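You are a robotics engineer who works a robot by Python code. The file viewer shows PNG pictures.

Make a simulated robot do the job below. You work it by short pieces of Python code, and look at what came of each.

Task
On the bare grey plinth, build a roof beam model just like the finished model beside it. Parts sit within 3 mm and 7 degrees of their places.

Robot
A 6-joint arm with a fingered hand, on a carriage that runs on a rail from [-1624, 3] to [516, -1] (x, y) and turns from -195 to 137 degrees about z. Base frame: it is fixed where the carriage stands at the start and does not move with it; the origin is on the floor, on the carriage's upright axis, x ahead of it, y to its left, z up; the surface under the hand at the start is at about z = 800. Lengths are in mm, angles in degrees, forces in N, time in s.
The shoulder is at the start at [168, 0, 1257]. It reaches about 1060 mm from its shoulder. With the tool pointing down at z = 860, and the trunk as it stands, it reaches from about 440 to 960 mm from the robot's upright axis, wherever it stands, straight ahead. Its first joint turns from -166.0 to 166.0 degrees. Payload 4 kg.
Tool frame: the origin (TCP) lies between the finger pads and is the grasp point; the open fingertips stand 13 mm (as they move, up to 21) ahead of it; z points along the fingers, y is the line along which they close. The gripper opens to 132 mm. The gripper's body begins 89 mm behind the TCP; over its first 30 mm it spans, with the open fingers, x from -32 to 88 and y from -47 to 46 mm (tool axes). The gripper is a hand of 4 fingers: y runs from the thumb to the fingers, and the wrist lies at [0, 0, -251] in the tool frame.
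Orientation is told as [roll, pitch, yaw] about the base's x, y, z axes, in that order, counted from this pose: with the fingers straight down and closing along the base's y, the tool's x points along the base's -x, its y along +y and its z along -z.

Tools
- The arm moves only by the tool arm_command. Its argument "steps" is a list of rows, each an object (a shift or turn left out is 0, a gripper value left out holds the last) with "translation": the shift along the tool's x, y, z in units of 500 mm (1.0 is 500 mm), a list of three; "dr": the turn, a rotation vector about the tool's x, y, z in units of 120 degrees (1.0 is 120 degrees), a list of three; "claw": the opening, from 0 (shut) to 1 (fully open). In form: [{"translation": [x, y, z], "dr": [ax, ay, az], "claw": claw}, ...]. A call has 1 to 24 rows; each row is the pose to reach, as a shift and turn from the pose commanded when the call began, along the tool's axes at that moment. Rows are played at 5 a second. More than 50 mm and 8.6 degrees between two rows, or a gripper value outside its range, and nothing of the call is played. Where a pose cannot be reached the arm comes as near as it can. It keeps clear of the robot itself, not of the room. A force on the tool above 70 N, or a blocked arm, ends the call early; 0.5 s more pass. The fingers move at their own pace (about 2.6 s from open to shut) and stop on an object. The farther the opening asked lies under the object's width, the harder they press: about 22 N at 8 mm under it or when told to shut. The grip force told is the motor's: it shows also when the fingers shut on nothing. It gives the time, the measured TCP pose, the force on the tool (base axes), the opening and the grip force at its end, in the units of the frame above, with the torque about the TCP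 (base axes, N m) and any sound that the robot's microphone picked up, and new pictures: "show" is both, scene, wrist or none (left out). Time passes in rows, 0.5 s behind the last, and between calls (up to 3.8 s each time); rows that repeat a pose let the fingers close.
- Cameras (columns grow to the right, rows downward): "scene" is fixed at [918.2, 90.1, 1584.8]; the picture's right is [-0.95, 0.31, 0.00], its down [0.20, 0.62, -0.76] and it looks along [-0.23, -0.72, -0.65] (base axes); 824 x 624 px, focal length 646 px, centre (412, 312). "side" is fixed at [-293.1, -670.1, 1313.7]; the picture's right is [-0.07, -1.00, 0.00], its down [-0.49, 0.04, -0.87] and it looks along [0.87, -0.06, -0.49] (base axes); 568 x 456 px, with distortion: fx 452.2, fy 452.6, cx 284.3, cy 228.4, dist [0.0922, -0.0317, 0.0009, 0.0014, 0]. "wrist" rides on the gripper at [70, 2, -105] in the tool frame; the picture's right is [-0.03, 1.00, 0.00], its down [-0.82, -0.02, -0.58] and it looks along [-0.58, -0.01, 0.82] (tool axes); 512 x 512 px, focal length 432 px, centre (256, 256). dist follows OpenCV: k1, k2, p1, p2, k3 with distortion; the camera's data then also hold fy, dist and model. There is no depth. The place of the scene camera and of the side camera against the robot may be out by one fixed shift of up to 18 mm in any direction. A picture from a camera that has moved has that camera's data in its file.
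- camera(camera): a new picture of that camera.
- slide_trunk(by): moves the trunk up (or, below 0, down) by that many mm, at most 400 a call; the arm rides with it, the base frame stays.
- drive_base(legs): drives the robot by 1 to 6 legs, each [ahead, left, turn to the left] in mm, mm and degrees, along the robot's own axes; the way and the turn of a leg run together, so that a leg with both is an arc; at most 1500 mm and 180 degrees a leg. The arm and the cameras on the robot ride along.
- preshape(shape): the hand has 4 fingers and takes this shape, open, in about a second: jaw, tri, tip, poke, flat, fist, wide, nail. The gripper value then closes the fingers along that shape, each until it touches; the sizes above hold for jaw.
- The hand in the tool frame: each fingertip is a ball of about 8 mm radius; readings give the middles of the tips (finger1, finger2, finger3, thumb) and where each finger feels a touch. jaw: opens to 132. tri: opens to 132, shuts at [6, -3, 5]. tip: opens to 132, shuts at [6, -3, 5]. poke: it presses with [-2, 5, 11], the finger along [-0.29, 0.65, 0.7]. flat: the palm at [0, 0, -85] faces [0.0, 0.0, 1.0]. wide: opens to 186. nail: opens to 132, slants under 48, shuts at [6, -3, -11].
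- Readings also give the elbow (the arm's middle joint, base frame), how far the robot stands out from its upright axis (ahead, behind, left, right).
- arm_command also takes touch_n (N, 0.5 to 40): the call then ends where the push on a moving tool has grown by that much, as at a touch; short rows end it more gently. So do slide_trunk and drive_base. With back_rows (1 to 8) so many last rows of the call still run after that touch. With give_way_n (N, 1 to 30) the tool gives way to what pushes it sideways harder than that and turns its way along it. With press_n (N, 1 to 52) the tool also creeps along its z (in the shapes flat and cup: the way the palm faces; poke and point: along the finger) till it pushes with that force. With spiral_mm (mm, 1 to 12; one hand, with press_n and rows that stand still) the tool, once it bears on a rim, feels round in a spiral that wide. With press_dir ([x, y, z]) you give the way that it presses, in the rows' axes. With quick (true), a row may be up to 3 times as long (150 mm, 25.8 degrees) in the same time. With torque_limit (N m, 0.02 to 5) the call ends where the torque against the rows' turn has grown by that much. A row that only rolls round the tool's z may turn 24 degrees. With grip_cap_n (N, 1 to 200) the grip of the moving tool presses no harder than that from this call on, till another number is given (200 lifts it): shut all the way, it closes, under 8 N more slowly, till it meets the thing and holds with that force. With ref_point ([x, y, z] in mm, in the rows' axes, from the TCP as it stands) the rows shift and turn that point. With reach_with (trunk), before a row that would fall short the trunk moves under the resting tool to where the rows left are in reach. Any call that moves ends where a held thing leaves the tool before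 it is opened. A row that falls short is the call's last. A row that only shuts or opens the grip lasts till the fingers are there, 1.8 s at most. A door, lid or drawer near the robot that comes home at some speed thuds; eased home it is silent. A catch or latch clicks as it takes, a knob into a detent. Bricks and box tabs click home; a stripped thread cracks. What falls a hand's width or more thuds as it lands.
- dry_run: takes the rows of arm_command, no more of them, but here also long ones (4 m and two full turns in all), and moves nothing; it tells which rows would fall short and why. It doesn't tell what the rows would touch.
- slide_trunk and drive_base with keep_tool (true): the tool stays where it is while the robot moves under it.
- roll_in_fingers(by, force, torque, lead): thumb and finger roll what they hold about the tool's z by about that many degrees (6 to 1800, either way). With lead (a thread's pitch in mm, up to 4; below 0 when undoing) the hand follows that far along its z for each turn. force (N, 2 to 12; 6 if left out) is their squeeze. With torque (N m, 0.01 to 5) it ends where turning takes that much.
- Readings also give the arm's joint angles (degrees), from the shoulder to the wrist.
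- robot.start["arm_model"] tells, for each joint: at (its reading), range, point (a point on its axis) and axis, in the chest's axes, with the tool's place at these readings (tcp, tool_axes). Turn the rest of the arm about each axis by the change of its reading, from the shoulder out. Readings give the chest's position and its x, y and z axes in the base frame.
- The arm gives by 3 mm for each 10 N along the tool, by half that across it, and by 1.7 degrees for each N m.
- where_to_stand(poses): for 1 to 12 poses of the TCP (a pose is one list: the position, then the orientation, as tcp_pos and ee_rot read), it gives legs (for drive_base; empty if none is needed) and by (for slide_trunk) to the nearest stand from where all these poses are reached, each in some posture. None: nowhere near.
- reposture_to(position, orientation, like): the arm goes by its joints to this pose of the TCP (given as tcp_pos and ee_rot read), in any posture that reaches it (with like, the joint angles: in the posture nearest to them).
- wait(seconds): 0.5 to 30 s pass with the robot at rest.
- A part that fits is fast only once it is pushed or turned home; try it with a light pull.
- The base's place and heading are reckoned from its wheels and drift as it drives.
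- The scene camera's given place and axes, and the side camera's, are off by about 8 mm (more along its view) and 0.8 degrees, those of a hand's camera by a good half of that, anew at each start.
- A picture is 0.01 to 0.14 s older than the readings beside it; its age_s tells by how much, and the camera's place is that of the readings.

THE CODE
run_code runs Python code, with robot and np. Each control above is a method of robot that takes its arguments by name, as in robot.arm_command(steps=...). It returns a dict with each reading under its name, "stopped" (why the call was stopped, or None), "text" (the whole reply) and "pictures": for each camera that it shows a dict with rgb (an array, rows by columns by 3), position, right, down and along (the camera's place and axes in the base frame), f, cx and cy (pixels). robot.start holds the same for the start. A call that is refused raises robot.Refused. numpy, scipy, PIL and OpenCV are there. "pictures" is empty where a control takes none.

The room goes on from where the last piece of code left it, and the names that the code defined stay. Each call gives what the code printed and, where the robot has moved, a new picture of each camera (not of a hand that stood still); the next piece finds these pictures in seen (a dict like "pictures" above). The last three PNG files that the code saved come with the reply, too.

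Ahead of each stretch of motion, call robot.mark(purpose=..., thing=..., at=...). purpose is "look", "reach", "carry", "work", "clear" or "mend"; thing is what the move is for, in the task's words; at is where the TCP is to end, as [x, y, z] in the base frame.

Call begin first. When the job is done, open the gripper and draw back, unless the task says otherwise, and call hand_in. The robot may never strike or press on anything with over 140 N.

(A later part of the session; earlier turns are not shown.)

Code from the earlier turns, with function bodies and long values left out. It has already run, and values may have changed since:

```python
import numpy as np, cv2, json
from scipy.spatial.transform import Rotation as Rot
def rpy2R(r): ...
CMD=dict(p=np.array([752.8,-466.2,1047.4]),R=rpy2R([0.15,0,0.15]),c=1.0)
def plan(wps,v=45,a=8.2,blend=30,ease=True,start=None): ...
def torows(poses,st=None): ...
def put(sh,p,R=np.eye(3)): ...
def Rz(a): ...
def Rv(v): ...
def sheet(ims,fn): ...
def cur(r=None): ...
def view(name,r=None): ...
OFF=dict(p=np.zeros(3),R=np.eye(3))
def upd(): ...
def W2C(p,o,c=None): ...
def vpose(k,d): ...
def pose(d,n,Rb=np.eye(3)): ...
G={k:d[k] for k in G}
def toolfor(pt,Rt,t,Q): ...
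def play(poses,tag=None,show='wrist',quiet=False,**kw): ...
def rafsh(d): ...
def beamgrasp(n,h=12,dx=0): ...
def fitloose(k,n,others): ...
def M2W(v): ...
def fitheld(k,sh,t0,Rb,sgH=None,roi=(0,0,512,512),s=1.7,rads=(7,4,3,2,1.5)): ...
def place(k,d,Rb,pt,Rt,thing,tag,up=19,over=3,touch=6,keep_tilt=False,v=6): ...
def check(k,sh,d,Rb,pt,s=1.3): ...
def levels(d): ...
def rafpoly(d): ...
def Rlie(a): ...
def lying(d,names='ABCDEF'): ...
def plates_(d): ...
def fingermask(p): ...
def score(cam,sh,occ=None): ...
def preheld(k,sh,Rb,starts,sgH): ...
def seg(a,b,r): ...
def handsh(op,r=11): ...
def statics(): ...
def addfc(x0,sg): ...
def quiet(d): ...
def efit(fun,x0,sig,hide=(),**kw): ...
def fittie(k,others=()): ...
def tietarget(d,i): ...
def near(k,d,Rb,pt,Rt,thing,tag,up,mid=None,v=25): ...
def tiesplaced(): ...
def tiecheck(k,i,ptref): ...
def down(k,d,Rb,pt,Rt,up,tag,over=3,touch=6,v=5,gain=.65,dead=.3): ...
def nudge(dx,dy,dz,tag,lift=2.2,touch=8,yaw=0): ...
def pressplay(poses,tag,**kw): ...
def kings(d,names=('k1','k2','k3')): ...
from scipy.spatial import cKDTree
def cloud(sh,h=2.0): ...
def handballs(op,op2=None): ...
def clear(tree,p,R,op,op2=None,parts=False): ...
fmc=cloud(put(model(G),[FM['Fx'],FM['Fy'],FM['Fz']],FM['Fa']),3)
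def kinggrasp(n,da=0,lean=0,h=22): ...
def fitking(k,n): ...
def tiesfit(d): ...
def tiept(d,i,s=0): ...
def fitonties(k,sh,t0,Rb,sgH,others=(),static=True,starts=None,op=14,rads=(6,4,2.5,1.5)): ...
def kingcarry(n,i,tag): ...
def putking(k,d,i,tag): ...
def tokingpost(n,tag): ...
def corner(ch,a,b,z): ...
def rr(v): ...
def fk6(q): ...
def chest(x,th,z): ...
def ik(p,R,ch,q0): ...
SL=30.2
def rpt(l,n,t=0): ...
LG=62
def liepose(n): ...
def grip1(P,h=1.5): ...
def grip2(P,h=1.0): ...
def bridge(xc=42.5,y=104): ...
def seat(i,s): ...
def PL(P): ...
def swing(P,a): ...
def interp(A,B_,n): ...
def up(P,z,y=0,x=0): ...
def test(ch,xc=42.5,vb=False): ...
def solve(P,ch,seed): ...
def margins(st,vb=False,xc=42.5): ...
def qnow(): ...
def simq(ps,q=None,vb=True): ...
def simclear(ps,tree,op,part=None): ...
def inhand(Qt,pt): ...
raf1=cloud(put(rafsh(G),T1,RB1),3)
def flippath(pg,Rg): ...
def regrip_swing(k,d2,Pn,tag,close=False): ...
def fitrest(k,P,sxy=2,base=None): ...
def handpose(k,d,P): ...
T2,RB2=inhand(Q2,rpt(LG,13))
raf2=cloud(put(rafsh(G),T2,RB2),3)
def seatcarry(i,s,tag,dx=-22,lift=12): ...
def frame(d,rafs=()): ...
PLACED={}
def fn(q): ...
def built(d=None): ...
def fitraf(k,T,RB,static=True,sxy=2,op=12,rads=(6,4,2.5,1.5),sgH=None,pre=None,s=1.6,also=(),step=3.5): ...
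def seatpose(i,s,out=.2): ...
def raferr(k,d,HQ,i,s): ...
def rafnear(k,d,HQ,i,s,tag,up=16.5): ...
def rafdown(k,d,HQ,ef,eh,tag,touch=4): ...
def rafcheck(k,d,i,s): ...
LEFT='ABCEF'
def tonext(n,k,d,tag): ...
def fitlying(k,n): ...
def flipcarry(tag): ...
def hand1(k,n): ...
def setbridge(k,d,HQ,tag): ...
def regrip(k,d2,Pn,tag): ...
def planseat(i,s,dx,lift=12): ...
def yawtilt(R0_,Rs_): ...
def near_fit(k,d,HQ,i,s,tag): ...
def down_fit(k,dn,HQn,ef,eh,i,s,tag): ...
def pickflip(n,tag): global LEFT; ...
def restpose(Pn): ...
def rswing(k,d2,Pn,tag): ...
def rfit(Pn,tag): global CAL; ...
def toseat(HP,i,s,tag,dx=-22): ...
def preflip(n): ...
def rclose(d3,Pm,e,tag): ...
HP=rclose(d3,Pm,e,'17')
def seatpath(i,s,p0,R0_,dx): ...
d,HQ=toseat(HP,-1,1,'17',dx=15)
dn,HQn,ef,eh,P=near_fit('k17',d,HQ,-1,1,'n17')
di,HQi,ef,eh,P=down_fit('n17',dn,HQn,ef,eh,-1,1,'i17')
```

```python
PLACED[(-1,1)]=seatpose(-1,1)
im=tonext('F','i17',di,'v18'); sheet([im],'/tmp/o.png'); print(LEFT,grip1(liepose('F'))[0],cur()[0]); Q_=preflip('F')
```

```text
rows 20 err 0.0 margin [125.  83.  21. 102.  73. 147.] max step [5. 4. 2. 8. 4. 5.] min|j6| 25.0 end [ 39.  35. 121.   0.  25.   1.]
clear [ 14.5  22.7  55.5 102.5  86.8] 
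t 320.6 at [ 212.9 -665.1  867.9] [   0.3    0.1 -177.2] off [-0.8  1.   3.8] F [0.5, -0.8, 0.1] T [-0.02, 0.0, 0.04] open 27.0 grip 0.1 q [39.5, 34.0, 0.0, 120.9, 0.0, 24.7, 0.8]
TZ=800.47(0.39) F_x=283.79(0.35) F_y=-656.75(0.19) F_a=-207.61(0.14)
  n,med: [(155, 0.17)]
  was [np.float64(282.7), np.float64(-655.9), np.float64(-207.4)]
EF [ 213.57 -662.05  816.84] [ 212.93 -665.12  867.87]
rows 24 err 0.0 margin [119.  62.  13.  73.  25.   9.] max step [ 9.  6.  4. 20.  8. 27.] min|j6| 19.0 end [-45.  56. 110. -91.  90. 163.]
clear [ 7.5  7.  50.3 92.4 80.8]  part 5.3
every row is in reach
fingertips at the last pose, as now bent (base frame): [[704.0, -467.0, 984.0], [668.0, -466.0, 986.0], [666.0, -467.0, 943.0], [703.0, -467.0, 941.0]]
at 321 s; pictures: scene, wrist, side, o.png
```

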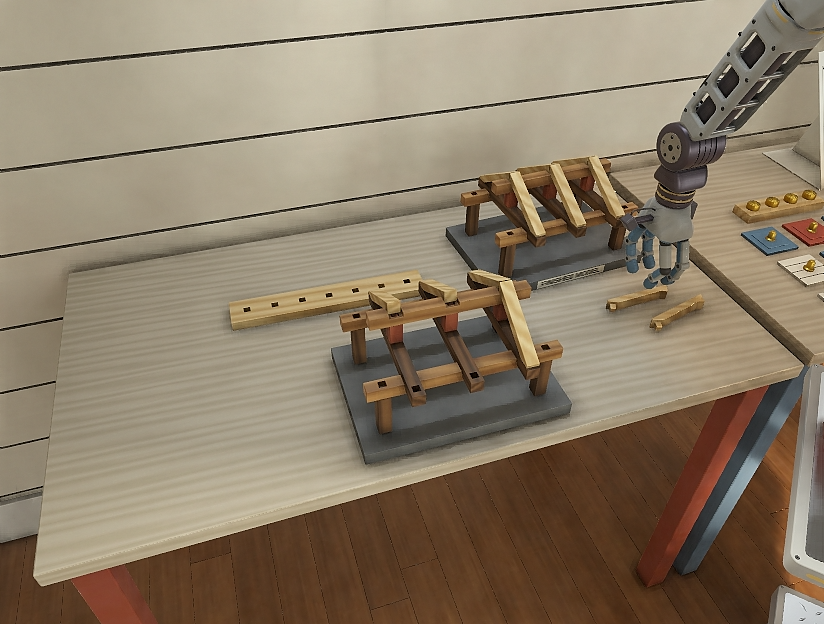

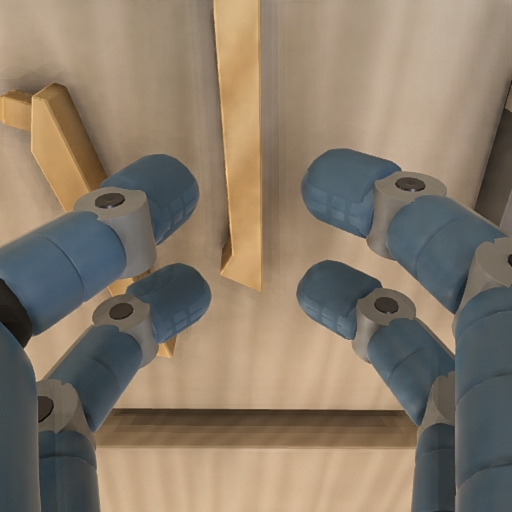

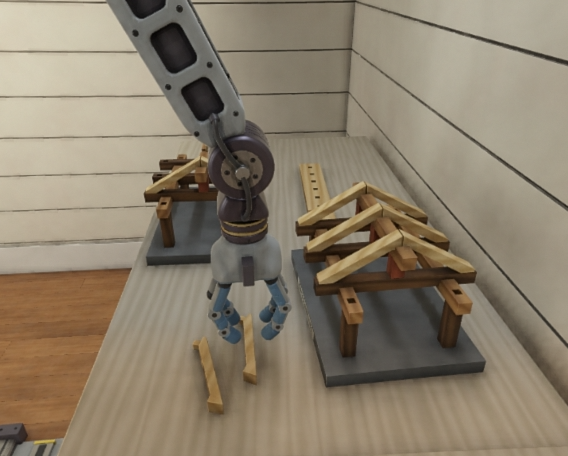

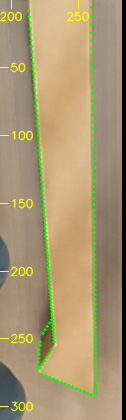

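```python
def flippath(pg,Rg):
    pb,Rb1=grip1(bridge()); Rv_=rpy2R([0,0,-180+G['Pa']])
    mid=lambda a: Rv_@Rot.from_rotvec(Rot.from_matrix(Rv_.T@Rb1).as_rotvec()*a).as_matrix()
    w1=pg+[8,8,80]; w2=np.array([385,-522,992.])
    return [(w1,Rg),(w2,mid(.05)),([555,-464,1008],mid(.42)),(pb+[-15,8,52],mid(.9)),(pb+[0,6,30],Rb1)]
def preflip(n):
    pg,Rg=grip1(liepose(n)); pg=pg-[0,0,.8]
    ps0=plan([W2C(pg+[0,0,25],Rg,.2),W2C(pg,Rg,.2)],v=26,blend=15); q=simq(ps0,vb=False)[-1]
    ps=plan([W2C(pg+[0,0,12],Rg,0)],v=12,ease=False,start=dict(p=ps0[-1][0],R=ps0[-1][1],c=0))
    w=[W2C(a,b) for a,b in flippath(pg,Rg)]; w[-1]=(w[-1][0]+[0,-2,1.5],w[-1][1],None); ps+=plan(w,start=dict(p=ps[-1][0],R=ps[-1][1],c=0),blend=70,a=7.8)
    Q=simq(ps,q); tr=cKDTree(np.vstack([cloud(built(),3),fmc]))
    for (p_,R_,c_),q_ in zip(ps,Q[1:]): print(p_.round(0),clear(tr,p_,R_,14),round(tr.query(raf1@R_.T+p_)[0].min(),1),q_.round(0))
preflip('F'); print(OFF['p'], cur()[0]-CMD['p'])
```

```text
rows 20 err 0.0 margin [119.  62.  11.  73.  25.   9.] max step [10.  6.  4. 19.  8. 26.] min|j6| 19.0 end [-45.  56. 110. -91.  90. 163.]
[ 215. -667.  825.] [58.3, 48.4, 45.3, 75.0, 73.2] 87.9 [ 39.  39. 120.   0.  20.   1.]
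[ 218. -664.  850.] [69.5, 44.1, 51.3, 93.2, 81.8] 91.4 [ 39.  36. 121.   0.  23.   1.]
[ 230. -654.  891.] [66.7, 53.1, 80.2, 130.6, 110.2] 98.2 [ 37.  30. 123.   0.  27.   3.]
[ 258. -630.  914.] [89.2, 81.5, 113.7, 166.1, 142.8] 118.7 [ 33.  26. 126.  -0.  27.   8.]
[ 290. -605.  933.] [113.2, 109.7, 144.1, 195.3, 149.6] 124.9 [ 28.  22. 129.  -1.  27.  15.]
[ 321. -579.  951.] [141.8, 140.3, 170.4, 198.3, 130.6] 107.6 [ 23.  18. 132.  -2.  28.  22.]
[ 353. -554.  969.] [124.5, 126.1, 151.0, 188.5, 120.1] 79.4 [ 17.  14. 133.  -3.  29.  29.]
[ 386. -530.  986.] [99.2, 102.7, 136.1, 184.0, 120.1] 58.5 [ 10.  11. 134.  -5.  31.  38.]
[ 424. -514.  993.] [73.4, 73.3, 125.0, 180.7, 124.1] 43.9 [  1.  10. 136. -18.  27.  59.]
[ 463. -500.  996.] [54.5, 55.9, 125.1, 181.9, 129.0] 21.5 [ -9.  10. 136. -37.  27.  85.]
[ 503. -487. 1000.] [41.2, 53.2, 129.6, 183.8, 140.7] 31.5 [-19.  12. 135. -53.  31. 108.]
[ 541. -474. 1003.] [43.0, 56.2, 135.8, 188.8, 149.2] 40.7 [-27.  16. 133. -64.  37. 124.]
[ 569. -468. 1003.] [44.3, 55.2, 132.7, 187.8, 144.9] 43.2 [-33.  20. 131. -71.  44. 136.]
[ 589. -467.  999.] [40.3, 48.6, 124.3, 180.8, 137.9] 39.2 [-37.  25. 129. -77.  51. 144.]
[ 610. -466.  995.] [42.6, 44.6, 116.1, 173.5, 130.4] 36.1 [-40.  31. 126. -81.  59. 151.]
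[ 630. -466.  991.] [37.7, 37.2, 106.8, 163.6, 125.0] 39.3 [-42.  36. 123. -84.  66. 155.]
[ 650. -465.  988.] [32.1, 31.6, 98.5, 154.8, 117.3] 42.9 [-44.  42. 119. -86.  74. 158.]
[ 669. -465.  981.] [22.5, 22.0, 88.5, 145.3, 105.3] 37.2 [-45.  48. 115. -88.  81. 160.]
[ 681. -467.  969.] [11.2, 10.7, 78.3, 135.6, 92.5] 31.4 [-45.  54. 111. -90.  87. 162.]
[ 685. -468.  964.] [7.6, 7.1, 74.9, 131.3, 86.9] 29.3 [-45.  56. 110. -91.  90. 163.]
[-1.27  4.74  2.77] [-0.83  1.04  3.8 ]
at 321 s; pictures: none, as the robot has not moved
```

```python
def flipcarry(tag):
    upd(); p,R=cur(); w=[W2C(a,b) for a,b in flippath(p,R)]; w[-1]=(w[-1][0]+[0,-2,1.5],w[-1][1],None)
    ps=plan([(CMD['p']+[0,0,12],CMD['R'])],v=12,ease=False); ps+=plan(w,start=dict(p=ps[-1][0],R=ps[-1][1],c=CMD['c']),blend=70,a=7.8)
    simq(ps); tr=cKDTree(np.vstack([cloud(built(),3),fmc])); pw=[(p_+OFF['p'],R_,c_) for p_,R_,c_ in ps]; simclear(pw[1:],tr,14,raf1)
    assert min(tr.query(raf1@R_.T+p_)[0].min() for p_,R_,c_ in pw[1:])>10 and min(min(clear(tr,p_,R_,14)) for p_,R_,c_ in pw)>6.5
    t=robot.dry_run(steps=torows(ps))['text']; assert 'every row is in reach' in t,t
    robot.mark(purpose='carry',thing='rafter',at=grip1(bridge())[0].round(1).tolist())
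    r=play(ps,tag); view(tag); assert all(r['touch']); return r
d,HQ,im=pickflip('F','18'); sheet(im,'/tmp/o.png')
```

```text
t 322.9 at [ 213.9 -660.6  815.3] [  -0.3    0.2 -177.6] off [-0.5  2.5  3.1] F [-0.3, 0.5, -0.8] T [0.01, 0.03, 0.0] open 9.8 grip 21.9 q [39.4, 40.5, 0.0, 120.8, 0.5, 18.9, 0.8]
    {'touch': [[18.2, 7.7, 5.5], [-18.3, 9.3, 5.2], [-18.0, -4.7, 5.0], [19.0, -5.8, 4.7]]}
[ 0.31  1.46 -0.72] [[18.2, 7.7, 5.5], [-18.3, 9.3, 5.2], [-18.0, -4.7, 5.0], [19.0, -5.8, 4.7]]
rows 20 err 0.0 margin [119.  62.  11.  73.  25.   9.] max step [10.  6.  4. 19.  8. 26.] min|j6| 19.0 end [-45.  56. 110. -91.  90. 163.]
clear [11.  10.5 57.4 98.4 87.6]  part 26.2
t 327.4 at [ 684.6 -462.8  964.1] [ 90.2  -3.3 179.5] off [0.1 2.8 0.9] F [-1.0, 0.1, -0.1] T [0.02, 0.0, -0.02] open 9.9 grip 22.2 q [-45.4, 55.9, 0.0, 110.0, -91.0, 90.0, 162.5]
    {'touch': [[18.1, 8.0, 4.7], [-18.1, 8.5, 4.1], [-17.9, -5.4, 3.9], [19.4, -5.6, 3.5]]}
Ha=0.10(0.78) Hb=-1.13(0.29) Hc=-0.41(0.11) Hx=-1.21(0.28) Hy=1.06(0.12) Hz=5.53(0.27) 
  n,med: [(614, 0.32), (613, 0.17), (416, 0.21)]
  view corr [-0.18  1.87  0.42] [0.04, 0.03, -0.03]
at 327 s; pictures: scene, wrist, side, o.png
```

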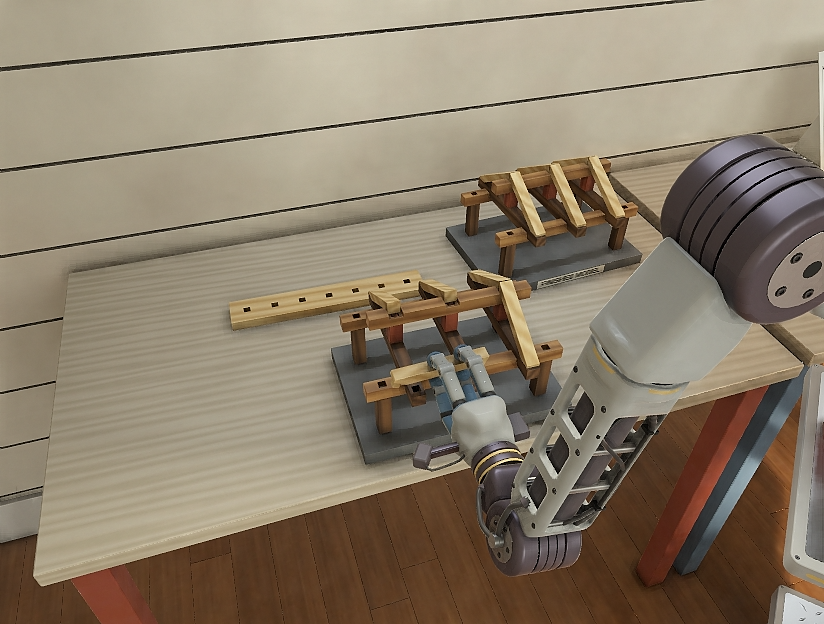

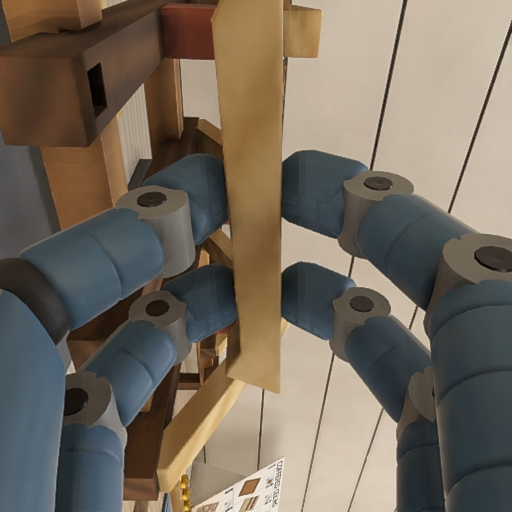

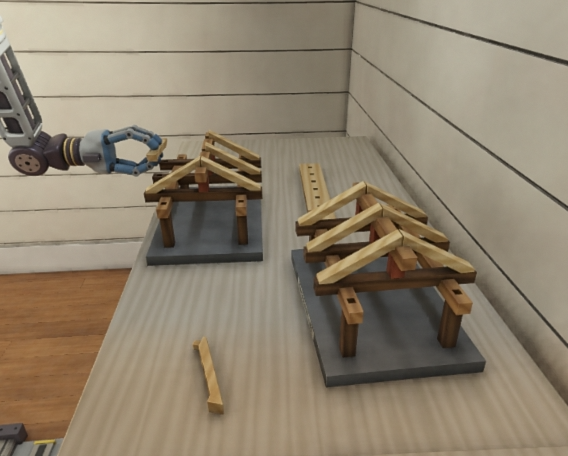

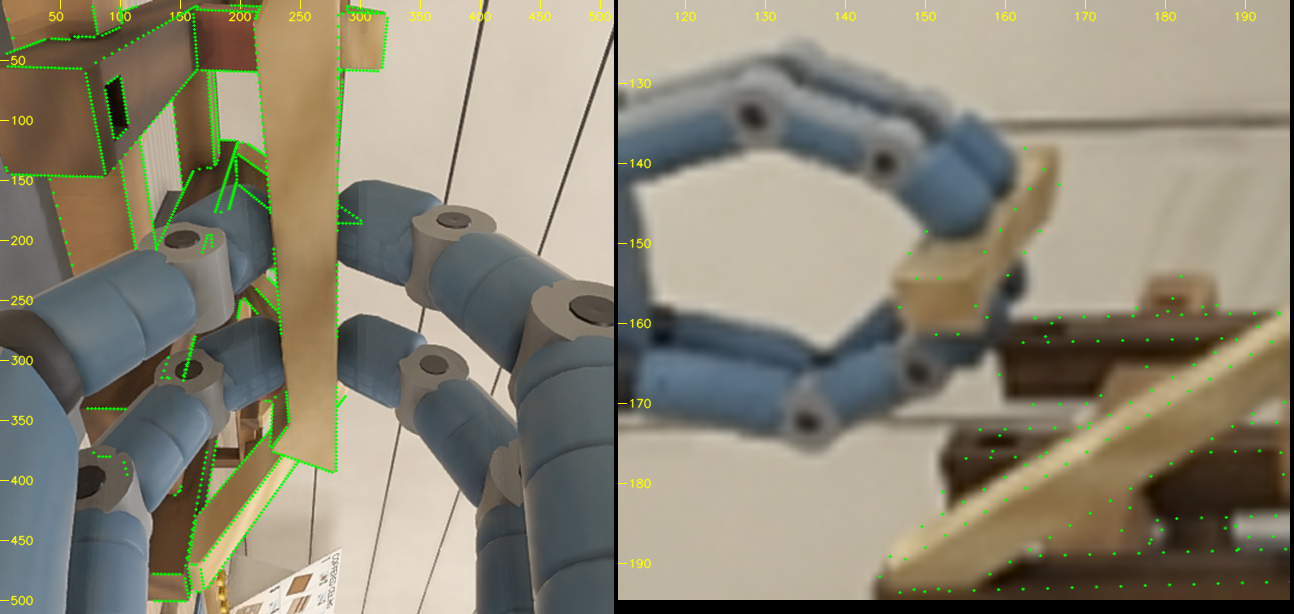

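```python
d2,Pn,e,im=setbridge('h18',d,HQ,'b18'); sheet(im,'/tmp/o.png')
```

```text
target [ 683.85 -468.04  933.66] [ 0.19 -0.71  0.83] [3.7, 3.2, 73.8, 126.7, 77.9]
rows 7 err 0.0 margin [119.  58.  37.  71.  25.   6.] max step [0. 1. 0. 1. 0. 1.] min|j6| 89.0 end [-44.  60. 109. -93.  89. 166.]
t 329.4 at [ 684.3 -469.2  933.6] [  90.2   -2.5 -179.9] off [0.4 3.5 2.7] F [0.0, -0.2, 3.0] T [-0.02, 0.08, -0.01] open 9.9 grip 22.2 q [-44.6, 59.7, 0.0, 108.7, -92.3, 89.7, 165.9]
    {'touch': [[17.4, 8.5, 3.6], [-17.5, 8.9, 4.3], [-17.9, -4.8, 4.4], [18.7, -6.1, 3.4]]}
Ha=0.48(0.75) Hb=-1.18(0.29) Hc=-0.80(0.11) Hx=-1.09(0.27) Hy=1.29(0.12) Hz=5.33(0.27) 
  n,med: [(727, 0.45), (625, 0.17), (418, 0.2)]
  view corr [-0.79  1.59 -0.29] [-0.08, 0.0, 0.15]
rafter vs bridge [-1.41  0.64 -0.14] [ 0.18  0.22 -0.2 ]
at 329 s; pictures: scene, wrist, side, o.png
```

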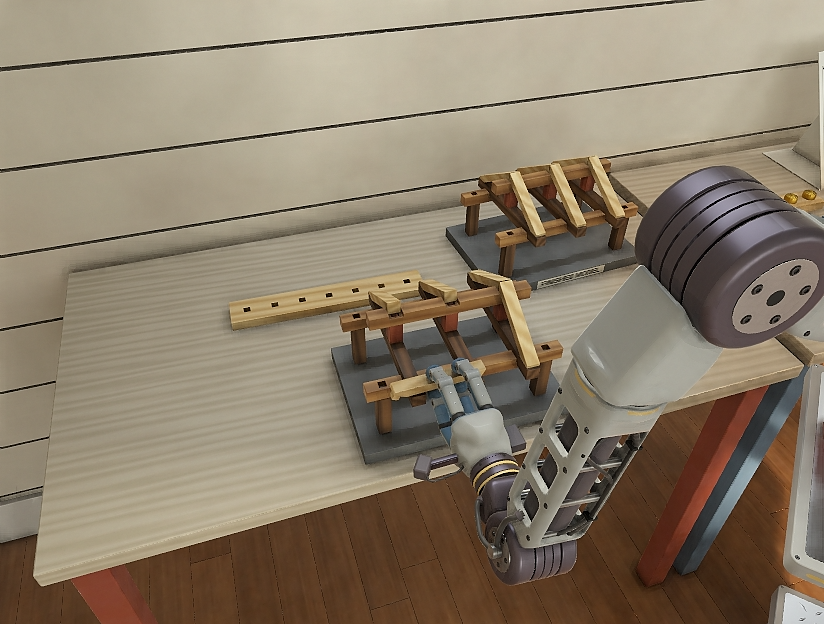

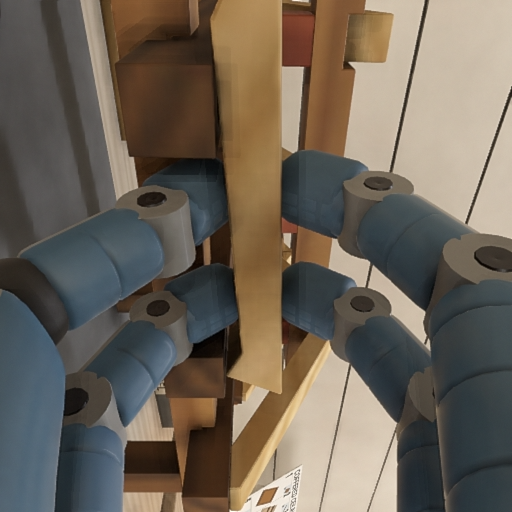

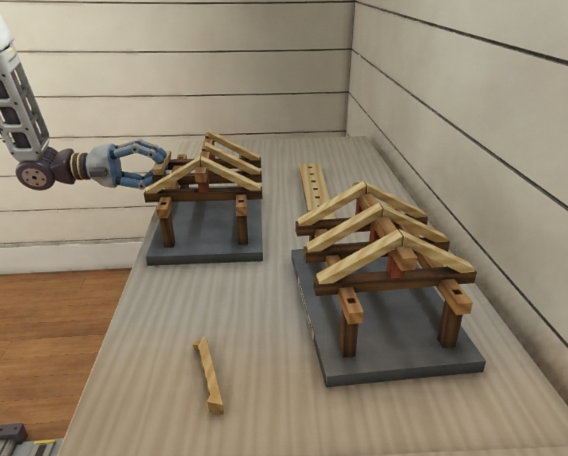

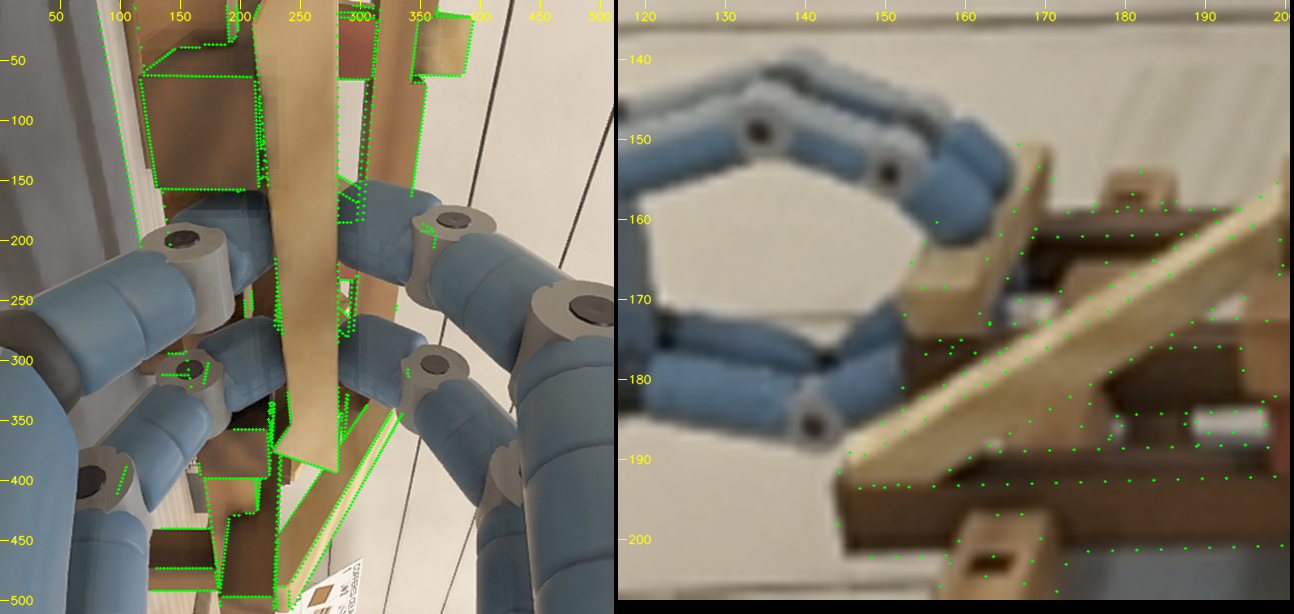

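```python
Pn2=rswing('b18',d2,Pn,'18'); d3,Pm,e,im=rfit(Pn2,'18'); sheet([im],'/tmp/o.png')
HP=rclose(d3,Pm,e,'18')
```

```text
rows 15 err 0.0 margin [119.  58.  35.  71.  25.   6.] max step [ 3.  4.  3. 13.  7. 13.] min|j6| 40.0 end [-18.  37.  97.  -1.  48.  63.]
clear 4.3
t 333.9 at [ 683.  -473.8  941.2] [ -0.   -3.1 179.2] off [-0.3  4.3  2.3] F [0.6, 0.5, -0.4] T [0.0, 0.03, -0.01] open 40.0 grip 0.1 q [-18.6, 37.0, 0.0, 97.6, -1.9, 48.1, 63.8]
Ax=0.00(0.05) Ay=-0.56(0.16) Az=0.05(0.25) Aa=0.04(0.96) Ab=-0.04(0.35) Ac=0.28(0.17)
  n,med: [(677, 0.32)]
  view corr [-0.18  0.79  0.38]
Ax=0.02(0.64) Ay=-0.38(0.17) Az=-0.00(0.28) Aa=0.02(0.96) Ab=0.05(0.44) Ac=0.71(0.21)
  n,med: [(641, 0.34)]
  view corr [-0.18  0.78  0.4 ]
tool - grip2 [-0.1   0.32  0.81]  view corr (wide) [-0.18  0.79  0.38]
t 335.4 at [ 682.8 -473.8  941.1] [ -0.   -3.1 179.2] off [-0.5  4.3  2.1] F [-0.6, 0.1, -0.7] T [-0.01, 0.02, -0.02] open 16.3 grip 21.8 q [-18.6, 37.0, 0.0, 97.6, -1.9, 48.1, 63.9]
    {'mean force': [0.15, 0.07, -0.02], 'touch': [[18.6, 11.7, 5.3], [-17.9, 12.0, 4.9], [-17.8, -7.8, 4.9], [18.8, -9.1, 4.7]]}
before {'Hx': 0.15, 'Hy': 0.32, 'Hz': 6.41, 'Ha': -0.05, 'Hb': -0.34, 'Hc': -0.51} 
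held {'Hx': 0.15, 'Hy': 1.54, 'Hz': 6.4, 'Ha': 0.02, 'Hb': -0.34, 'Hc': -0.62}
Ha=0.28(0.92) Hb=-0.14(0.36) Hc=-0.63(0.14) Hx=0.14(0.38) Hy=1.50(0.14) Hz=6.02(0.32) 
  n,med: [(561, 0.31), (638, 0.16), (569, 0.2)]
  view corr [-0.25  0.81  0.25] [0.01, 0.09, 0.04]
at 335 s; pictures: scene, wrist, side, o.png
```

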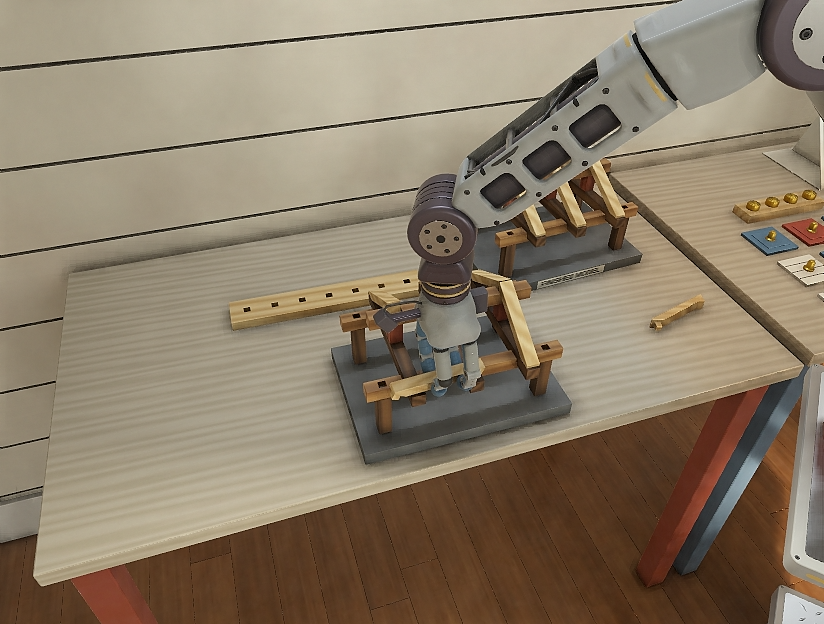

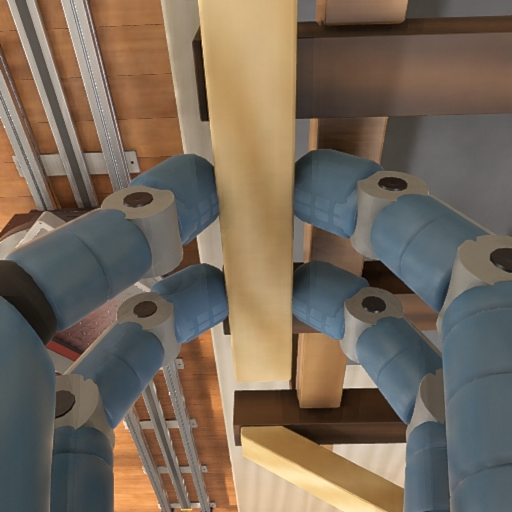

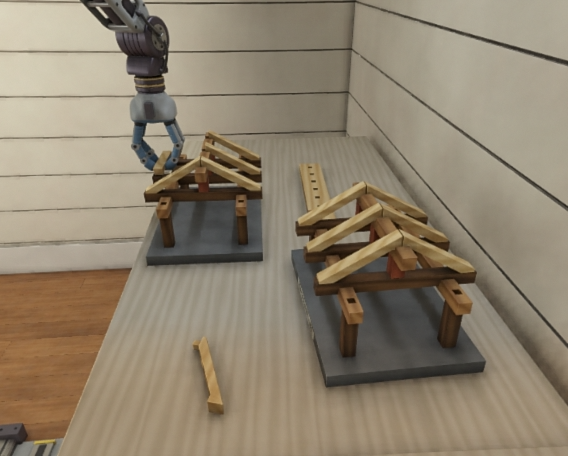

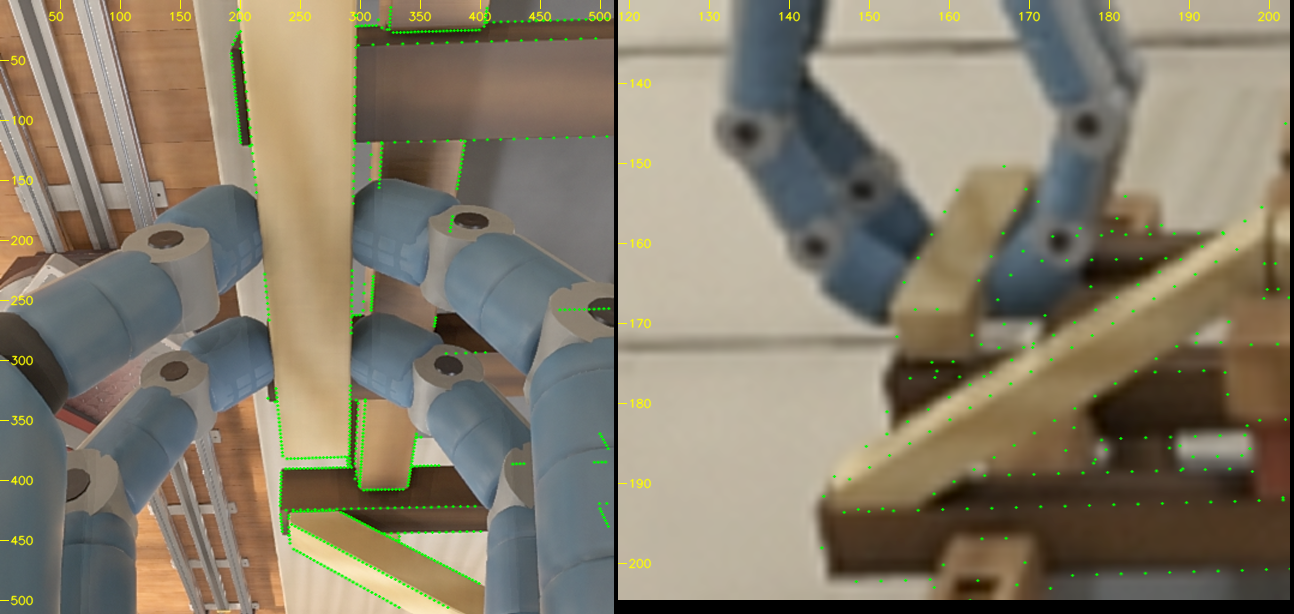

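```python
rc=cloud(rafsh(G),.7)
def restang():
    best=None
    for a in np.arange(28,36,.05):
        P=rc@Rv([0,a,0]).T; f=P[rc[:,0]<40,2].min(); h=P[rc[:,0]>80,2].min()
        if best is None or abs(f-h)<best[0]: best=(abs(f-h),a,f)
    return best
_,PA,PZ=restang(); print(PA,PZ,SL)
def parkpose(x,y,psi):
    R=Rz(psi)@Rv([0,PA,0]); c=R@rpt(LG,7); return np.array([x-c[0],y-c[1],G['TZ']-PZ]),R
PK=parkpose(365,-575,205)
t,Q=pose(HP,'H',RB2); HQ=(t-Q@rpt(LG,7),Q)
Q0=Rv([-HP['Ha'],0,0])@HQ[1]; t0=HQ[0]+HQ[1]@rpt(LG,7)-Q0@rpt(LG,7)
pT,RT=toolfor(*PK,t0,Q0); print(pT,grip2(PK)[0],RT[:,2])
tr=cKDTree(np.vstack([cloud(built(),3),fmc])); print(clear(tr,pT,RT,32))
p0=CMD['p']+OFF['p']; R0_=OFF['R']@CMD['R']; mid=yawtilt(R0_,RT)
w=[(p0+[-10,4,58],mid(0,.1)),([540,-478,1005],mid(.3,.5)),([385,-540,985],mid(.8,.9)),(pT+[0,0,75],RT),(pT+[0,0,14],RT)]
ps=plan([(CMD['p']+[0,0,12],CMD['R'])],v=12,ease=False); ps+=plan([W2C(a,b) for a,b in w],start=dict(p=ps[-1][0],R=ps[-1][1],c=CMD['c']),blend=70,a=7.5)
Qs=simq(ps)
for (p_,R_,c_),q_ in zip(ps,Qs[1:]): p_=p_+OFF['p']; print(p_.round(0),clear(tr,p_,R_,19),round(tr.query(raf2@R_.T+p_)[0].min(),1),q_.round(0))
print(robot.dry_run(steps=torows(ps))['text'][:200])
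```

```text
31.650000000000052 -12.892971750857196 30.2
[ 364.11 -573.76  819.76] [ 364.86 -575.06  819.74] [ 0.03  0.01 -1.  ]
[69.4, 68.9, 88.5, 108.4, 56.8]
rows 14 err 0.0 margin [145.  81.  18. 158.  64. 108.] max step [ 6.  6.  7.  1.  5. 10.] min|j6| 16.0 end [ 19.  36. 128.   6.  16.  -6.]
[ 683. -473.  954.] [20.0, 32.2, 74.8, 127.4, 105.2] 13.4 [-18.  36.  97.  -1.  50.  63.]
[ 678. -471.  976.] [40.3, 53.1, 91.6, 147.5, 120.2] 30.6 [-18.  34.  97.  -1.  51.  63.]
[ 646. -471. 1000.] [63.2, 63.0, 110.4, 165.8, 137.5] 51.8 [-16.  29. 102.  -1.  51.  60.]
[ 604. -474. 1002.] [40.9, 45.9, 110.4, 167.3, 129.6] 36.5 [-14.  25. 109.  -1.  48.  54.]
[ 562. -477. 1004.] [35.0, 40.2, 107.5, 164.7, 129.2] 40.6 [-10.  21. 115.  -1.  45.  49.]
[ 522. -486. 1002.] [31.1, 36.1, 103.8, 160.2, 133.6] 36.4 [ -6.  18. 120.  -0.  42.  41.]
[ 483. -501.  998.] [39.4, 38.9, 98.6, 158.1, 122.8] 26.5 [ -1.  16. 124.   0.  40.  33.]
[ 444. -516.  993.] [47.5, 47.0, 105.0, 164.4, 117.0] 31.1 [  5.  15. 126.   1.  38.  24.]
[ 406. -532.  986.] [75.4, 74.9, 116.3, 172.8, 119.7] 52.0 [ 10.  15. 128.   2.  37.  14.]
[ 380. -549.  960.] [97.2, 95.0, 115.6, 165.4, 105.8] 46.9 [ 15.  18. 129.   3.  33.   6.]
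[ 371. -563.  922.] [96.8, 95.2, 105.1, 145.1, 84.0] 51.3 [ 17.  24. 129.   3.  28.   0.]
[ 365. -573.  881.] [94.3, 86.7, 104.2, 127.1, 71.3] 57.1 [ 19.  29. 129.   5.  22.  -4.]
[ 364. -574.  848.] [80.2, 79.7, 91.9, 114.7, 67.6] 38.0 [ 19.  34. 128.   6.  18.  -5.]
[ 364. -574.  834.] [74.9, 74.4, 89.1, 110.9, 63.1] 35.9 [ 19.  36. 128.   6.  16.  -6.]
every row is in reach
fingertips at the last pose, as now bent (base frame): [[388.0, -583.0, 829.0], [355.0, -598.0, 828.0], [342.0, -570.0, 829.0], [376.0, -555.0, 829.0]]
at 335 s; pictures: scene, wrist, side
```

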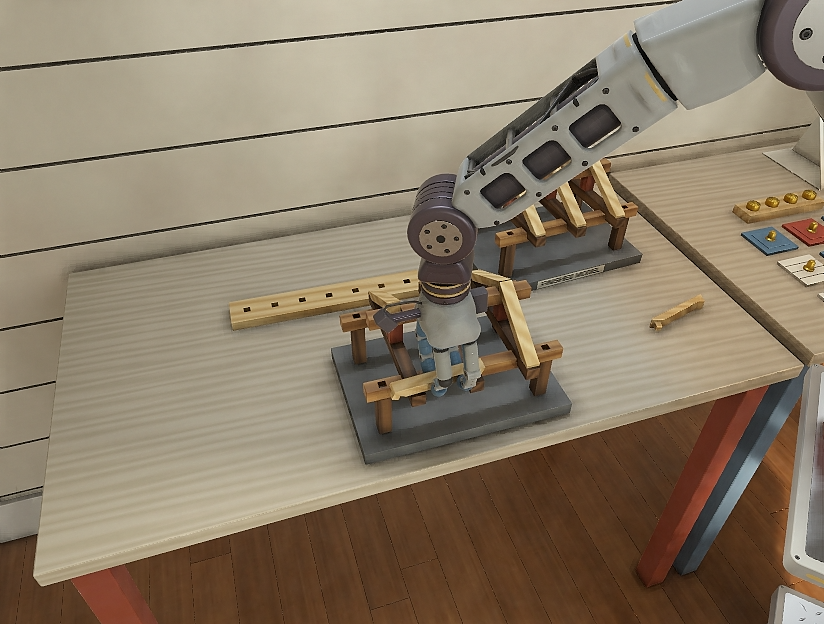

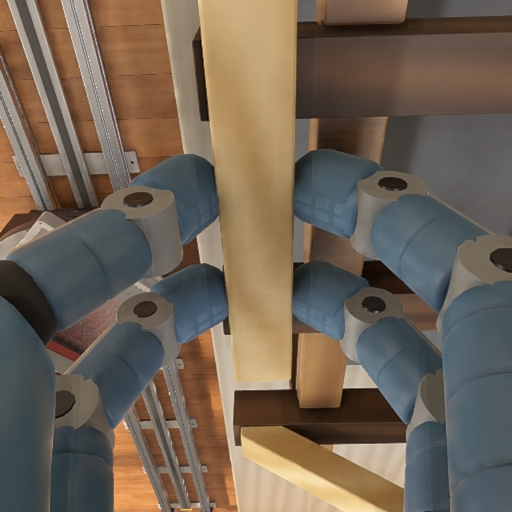

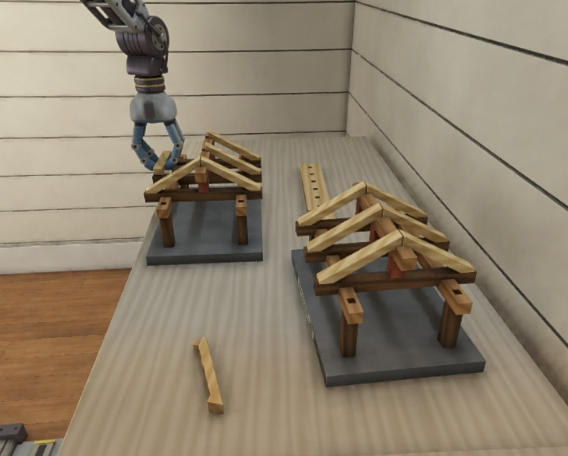

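```python
robot.mark(purpose='carry',thing='rafter',at=pT.round(1).tolist())
r=play(ps,'p18'); assert not r['stopped']; upd()
ps2=plan([W2C(pT+[0,0,-1.8],RT)],v=5,ease=False)
r=play(ps2,'q18',touch_n=3); view('q18'); print(cur()[0]-pT, np.degrees(Rot.from_matrix(cur()[1]@RT.T).as_rotvec()))
dq,HQq,im=fitraf('q18',T2,RB2,pre=HP,op=19,sgH=dict(Hx=.5,Hy=.5,Hz=.5,Hb=1,Ha=.7,Hc=.6),rads=(4,2.5,1.5),s=1.2); sheet(im,'/tmp/o.png')
p,R=vpose('q18',dq); PKm=(p+R@HQq[0],R@HQq[1]); P=rc@PKm[1].T+PKm[0]; print('lowest foot/head',P[rc[:,0]<40,2].min(),P[rc[:,0]>80,2].min(),np.degrees(Rot.from_matrix(PKm[1]@PK[1].T).as_rotvec()))
```

```text
t 338.7 at [ 364.9 -575.1  833.1] [  -0.2    1.4 -155.8] off [0.3 3.7 2. ] F [0.1, -0.2, 0.0] T [-0.02, -0.01, 0.0] open 16.3 grip 21.6 q [18.2, 35.5, 0.0, 128.9, 5.0, 15.7, -4.1]
    {'touch': [[18.1, 11.9, 4.4], [-17.6, 11.8, 3.9], [-17.0, -8.2, 4.4], [19.5, -8.4, 3.9]]}
STOPPED: touch in row 4 of 4
t 340.4 at [ 363.3 -574.8  818.1] [   0.2    1.8 -155.8] off [-0.5  2.7  2. ] F [-0.3, 0.1, 1.0] T [0.01, -0.04, 0.02] open 16.3 grip 21.9 q [18.6, 37.5, 0.0, 129.0, 7.7, 13.5, -7.1]
    {'touch': [[17.2, 10.5, 4.2], [-17.9, 12.8, 4.1], [-17.8, -7.2, 4.8], [19.7, -8.7, 4.4]], 'stopped in row 4': "the force on the tool changed by as much as was asked; the commanded pose now lies on the row's line, as far along as the tool got"}
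[-0.83 -1.07 -1.65] [-0.05 -0.31 -0.18]
Ha=0.28(0.66) Hb=-0.38(0.44) Hc=-0.66(0.13) Hx=0.07(0.43) Hy=1.50(0.12) Hz=5.71(0.34) 
  n,med: [(108, 0.32), (1015, 0.16), (265, 0.17)]
  view corr [0.12 0.24 0.13] [-0.0, 0.0, -0.0]
lowest foot/head 799.3099428825225 799.2996904333866 [ 0.1   0.03 -0.15]
at 340 s; pictures: scene, wrist, side, o.png
```

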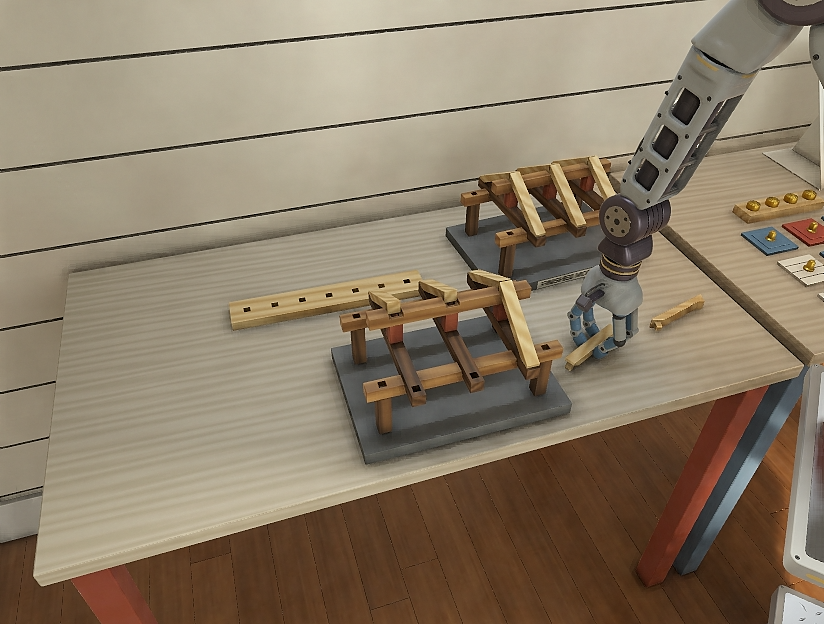

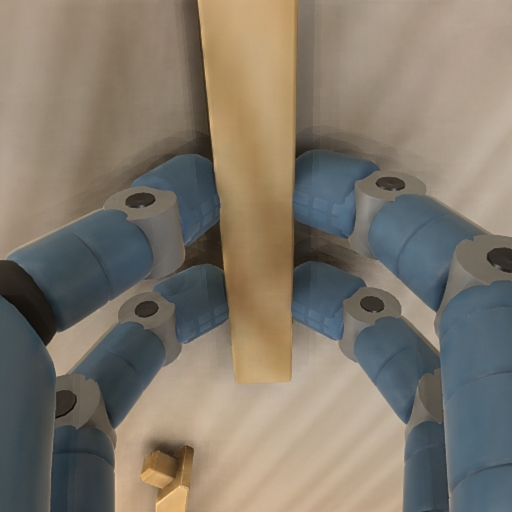

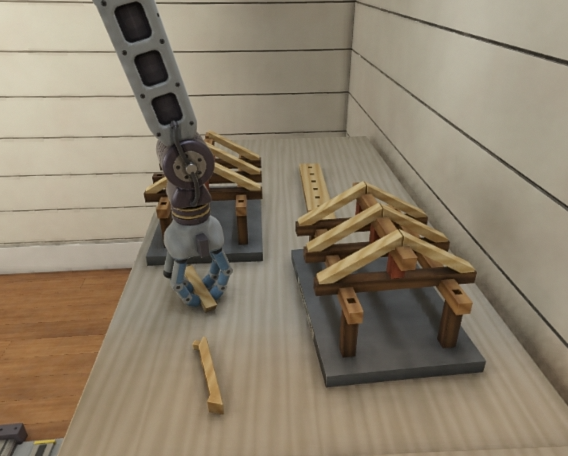

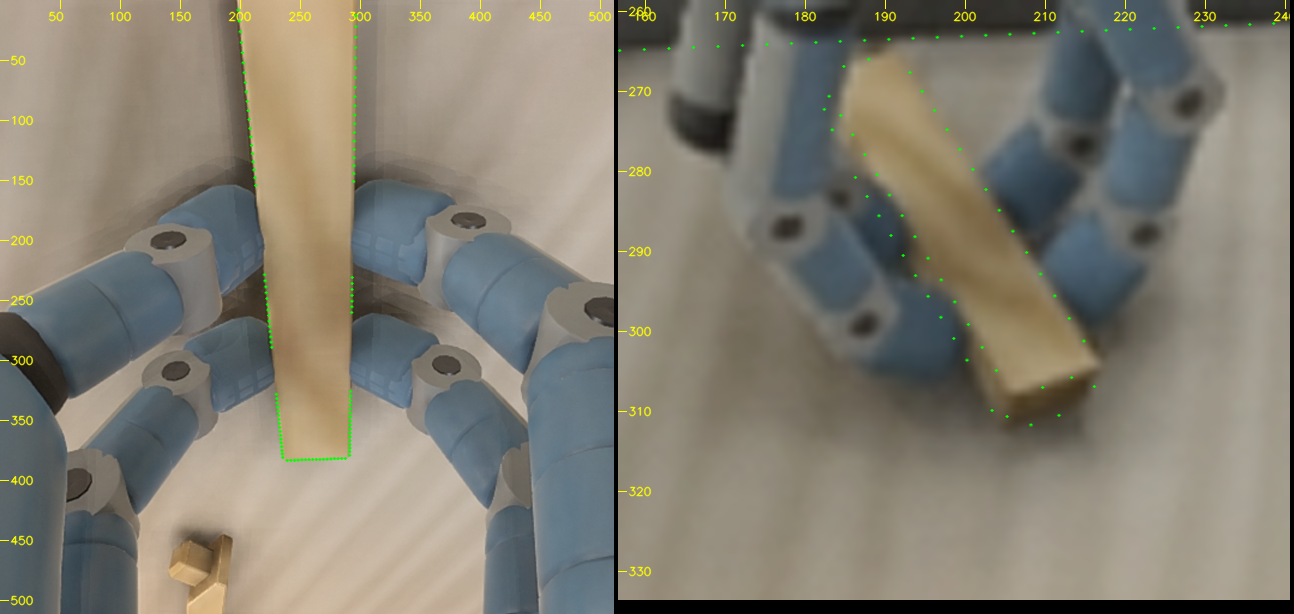

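```python
PKtool=cur(); upd(); p,R=cur(); pg,Rg=grip1(liepose('E')); mid=yawtilt(R,Rg)
robot.mark(purpose='clear',thing='rafter',at=(p+[0,0,45]).round(1).tolist())
play([(CMD['p'],CMD['R'],.27)],None,show='none',quiet=True)
w=[W2C(p+[-3,0,52],mid(0,.2),.27),W2C(pg+[25,4,66],mid(.9,1),.21),W2C(pg+[0,0,50],Rg,.2)]
ps=plan([(CMD['p']+[0,0,14],CMD['R'])],v=14,ease=False); ps+=plan(w,start=dict(p=ps[-1][0],R=ps[-1][1],c=.27),blend=40,a=7.8)
Qs=simq(ps); tr=cKDTree(np.vstack([cloud(built(),3),fmc,cloud(put(rafsh(G),*PKm),2)])); cl=[min(clear(tr,p_+OFF['p'],R_,c_*132)) for p_,R_,c_ in ps]; print(cl); assert min(cl)>5
assert 'every row is in reach' in robot.dry_run(steps=torows(ps))['text']
robot.mark(purpose='reach',thing='rafter',at=pg.round(1).tolist())
r=play(ps,'v19'); view('v19'); im=fitlying('v19','E'); sheet([im],'/tmp/o.png'); print(grip1(liepose('E'))[0]); upd(); preflip('E')
```

```text
rows 8 err 0.0 margin [119.  80.  16. 157.  94. 156.] max step [6. 3. 1. 2. 3. 2.] min|j6| 14.0 end [ 45.  31. 130.  -0.  20. -16.]
[8.4, 25.5, 41.3, 45.2, 62.5, 94.3, 104.6, 104.7]
t 344.1 at [ 166.7 -605.7  867.6] [  -0.1    0.  -165.9] off [0.4 3.6 2.7] F [0.4, 0.8, -0.3] T [0.04, 0.0, -0.01] open 26.9 grip 0.2 q [45.4, 30.0, 0.0, 130.8, -0.1, 19.3, -16.3]
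TZ=800.50(0.39) E_x=234.84(0.37) E_y=-588.08(0.22) E_a=-195.97(0.15)
  n,med: [(154, 0.24)]
  was [np.float64(233.6), np.float64(-587.4), np.float64(-196.1)]
[ 167.13 -607.43  816.84]
rows 21 err 0.0 margin [119.  62.  11.  73.  26.   9.] max step [ 9.  6.  4. 18.  7. 25.] min|j6| 13.0 end [-45.  56. 110. -91.  89. 163.]
[ 167. -611.  825.] [113.3, 107.4, 109.0, 128.3, 141.4] 140.1 [ 45.  36. 130.  -0.  14. -16.]
[ 169. -608.  849.] [120.8, 106.6, 112.3, 141.6, 148.9] 142.7 [ 45.  33. 130.  -0.  17. -16.]
[ 182. -601.  888.] [124.3, 110.1, 127.5, 168.2, 163.8] 156.0 [ 43.  27. 132.  -0.  22. -14.]
[ 214. -588.  911.] [130.4, 119.9, 145.3, 191.9, 177.1] 162.4 [ 39.  22. 134.  -0.  23.  -7.]
[ 252. -575.  928.] [143.8, 137.3, 166.0, 215.0, 182.9] 167.2 [ 33.  19. 135.  -1.  24.   2.]
[ 288. -561.  945.] [159.4, 155.9, 187.8, 222.0, 156.8] 129.5 [ 27.  16. 136.  -1.  26.  12.]
[ 325. -548.  962.] [147.6, 149.5, 169.7, 203.7, 136.2] 95.9 [ 20.  14. 136.  -3.  28.  22.]
[ 362. -534.  979.] [116.8, 122.3, 148.3, 191.7, 125.2] 71.8 [ 14.  12. 135.  -4.  30.  32.]
[ 400. -520.  990.] [90.9, 92.0, 132.0, 183.8, 123.2] 52.8 [  6.  10. 135.  -9.  30.  45.]
[ 438. -507.  994.] [65.5, 65.6, 123.9, 181.3, 125.5] 33.2 [ -3.   9. 136. -25.  27.  68.]
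[ 475. -495.  998.] [54.9, 56.8, 126.1, 182.9, 133.3] 24.9 [-13.  11. 136. -43.  28.  93.]
[ 513. -482. 1001.] [40.9, 54.6, 133.7, 186.0, 145.4] 35.5 [-21.  13. 135. -57.  33. 113.]
[ 548. -471. 1004.] [44.7, 57.4, 136.6, 190.4, 149.3] 42.8 [-29.  17. 132. -65.  39. 127.]
[ 572. -467. 1002.] [44.0, 54.5, 131.8, 186.9, 144.2] 43.3 [-34.  21. 130. -72.  46. 137.]
[ 592. -466.  998.] [40.4, 48.3, 123.7, 180.4, 137.4] 39.3 [-37.  26. 129. -78.  53. 145.]
[ 611. -465.  995.] [43.4, 43.9, 115.8, 173.1, 130.2] 36.4 [-40.  31. 126. -82.  60. 151.]
[ 631. -464.  991.] [37.5, 37.0, 107.1, 163.8, 125.3] 39.9 [-42.  37. 123. -84.  67. 155.]
[ 651. -463.  987.] [32.1, 31.6, 99.0, 155.4, 117.7] 42.4 [-44.  42. 119. -86.  74. 158.]
[ 668. -464.  981.] [22.5, 22.0, 89.3, 145.9, 105.9] 36.4 [-45.  48. 115. -88.  81. 160.]
[ 679. -466.  969.] [10.9, 10.4, 79.4, 136.5, 93.5] 30.1 [-45.  53. 112. -90.  87. 162.]
[ 684. -467.  964.] [7.8, 7.3, 76.0, 132.8, 88.2] 28.3 [-45.  56. 110. -91.  89. 163.]
at 344 s; pictures: scene, wrist, side, o.png
```

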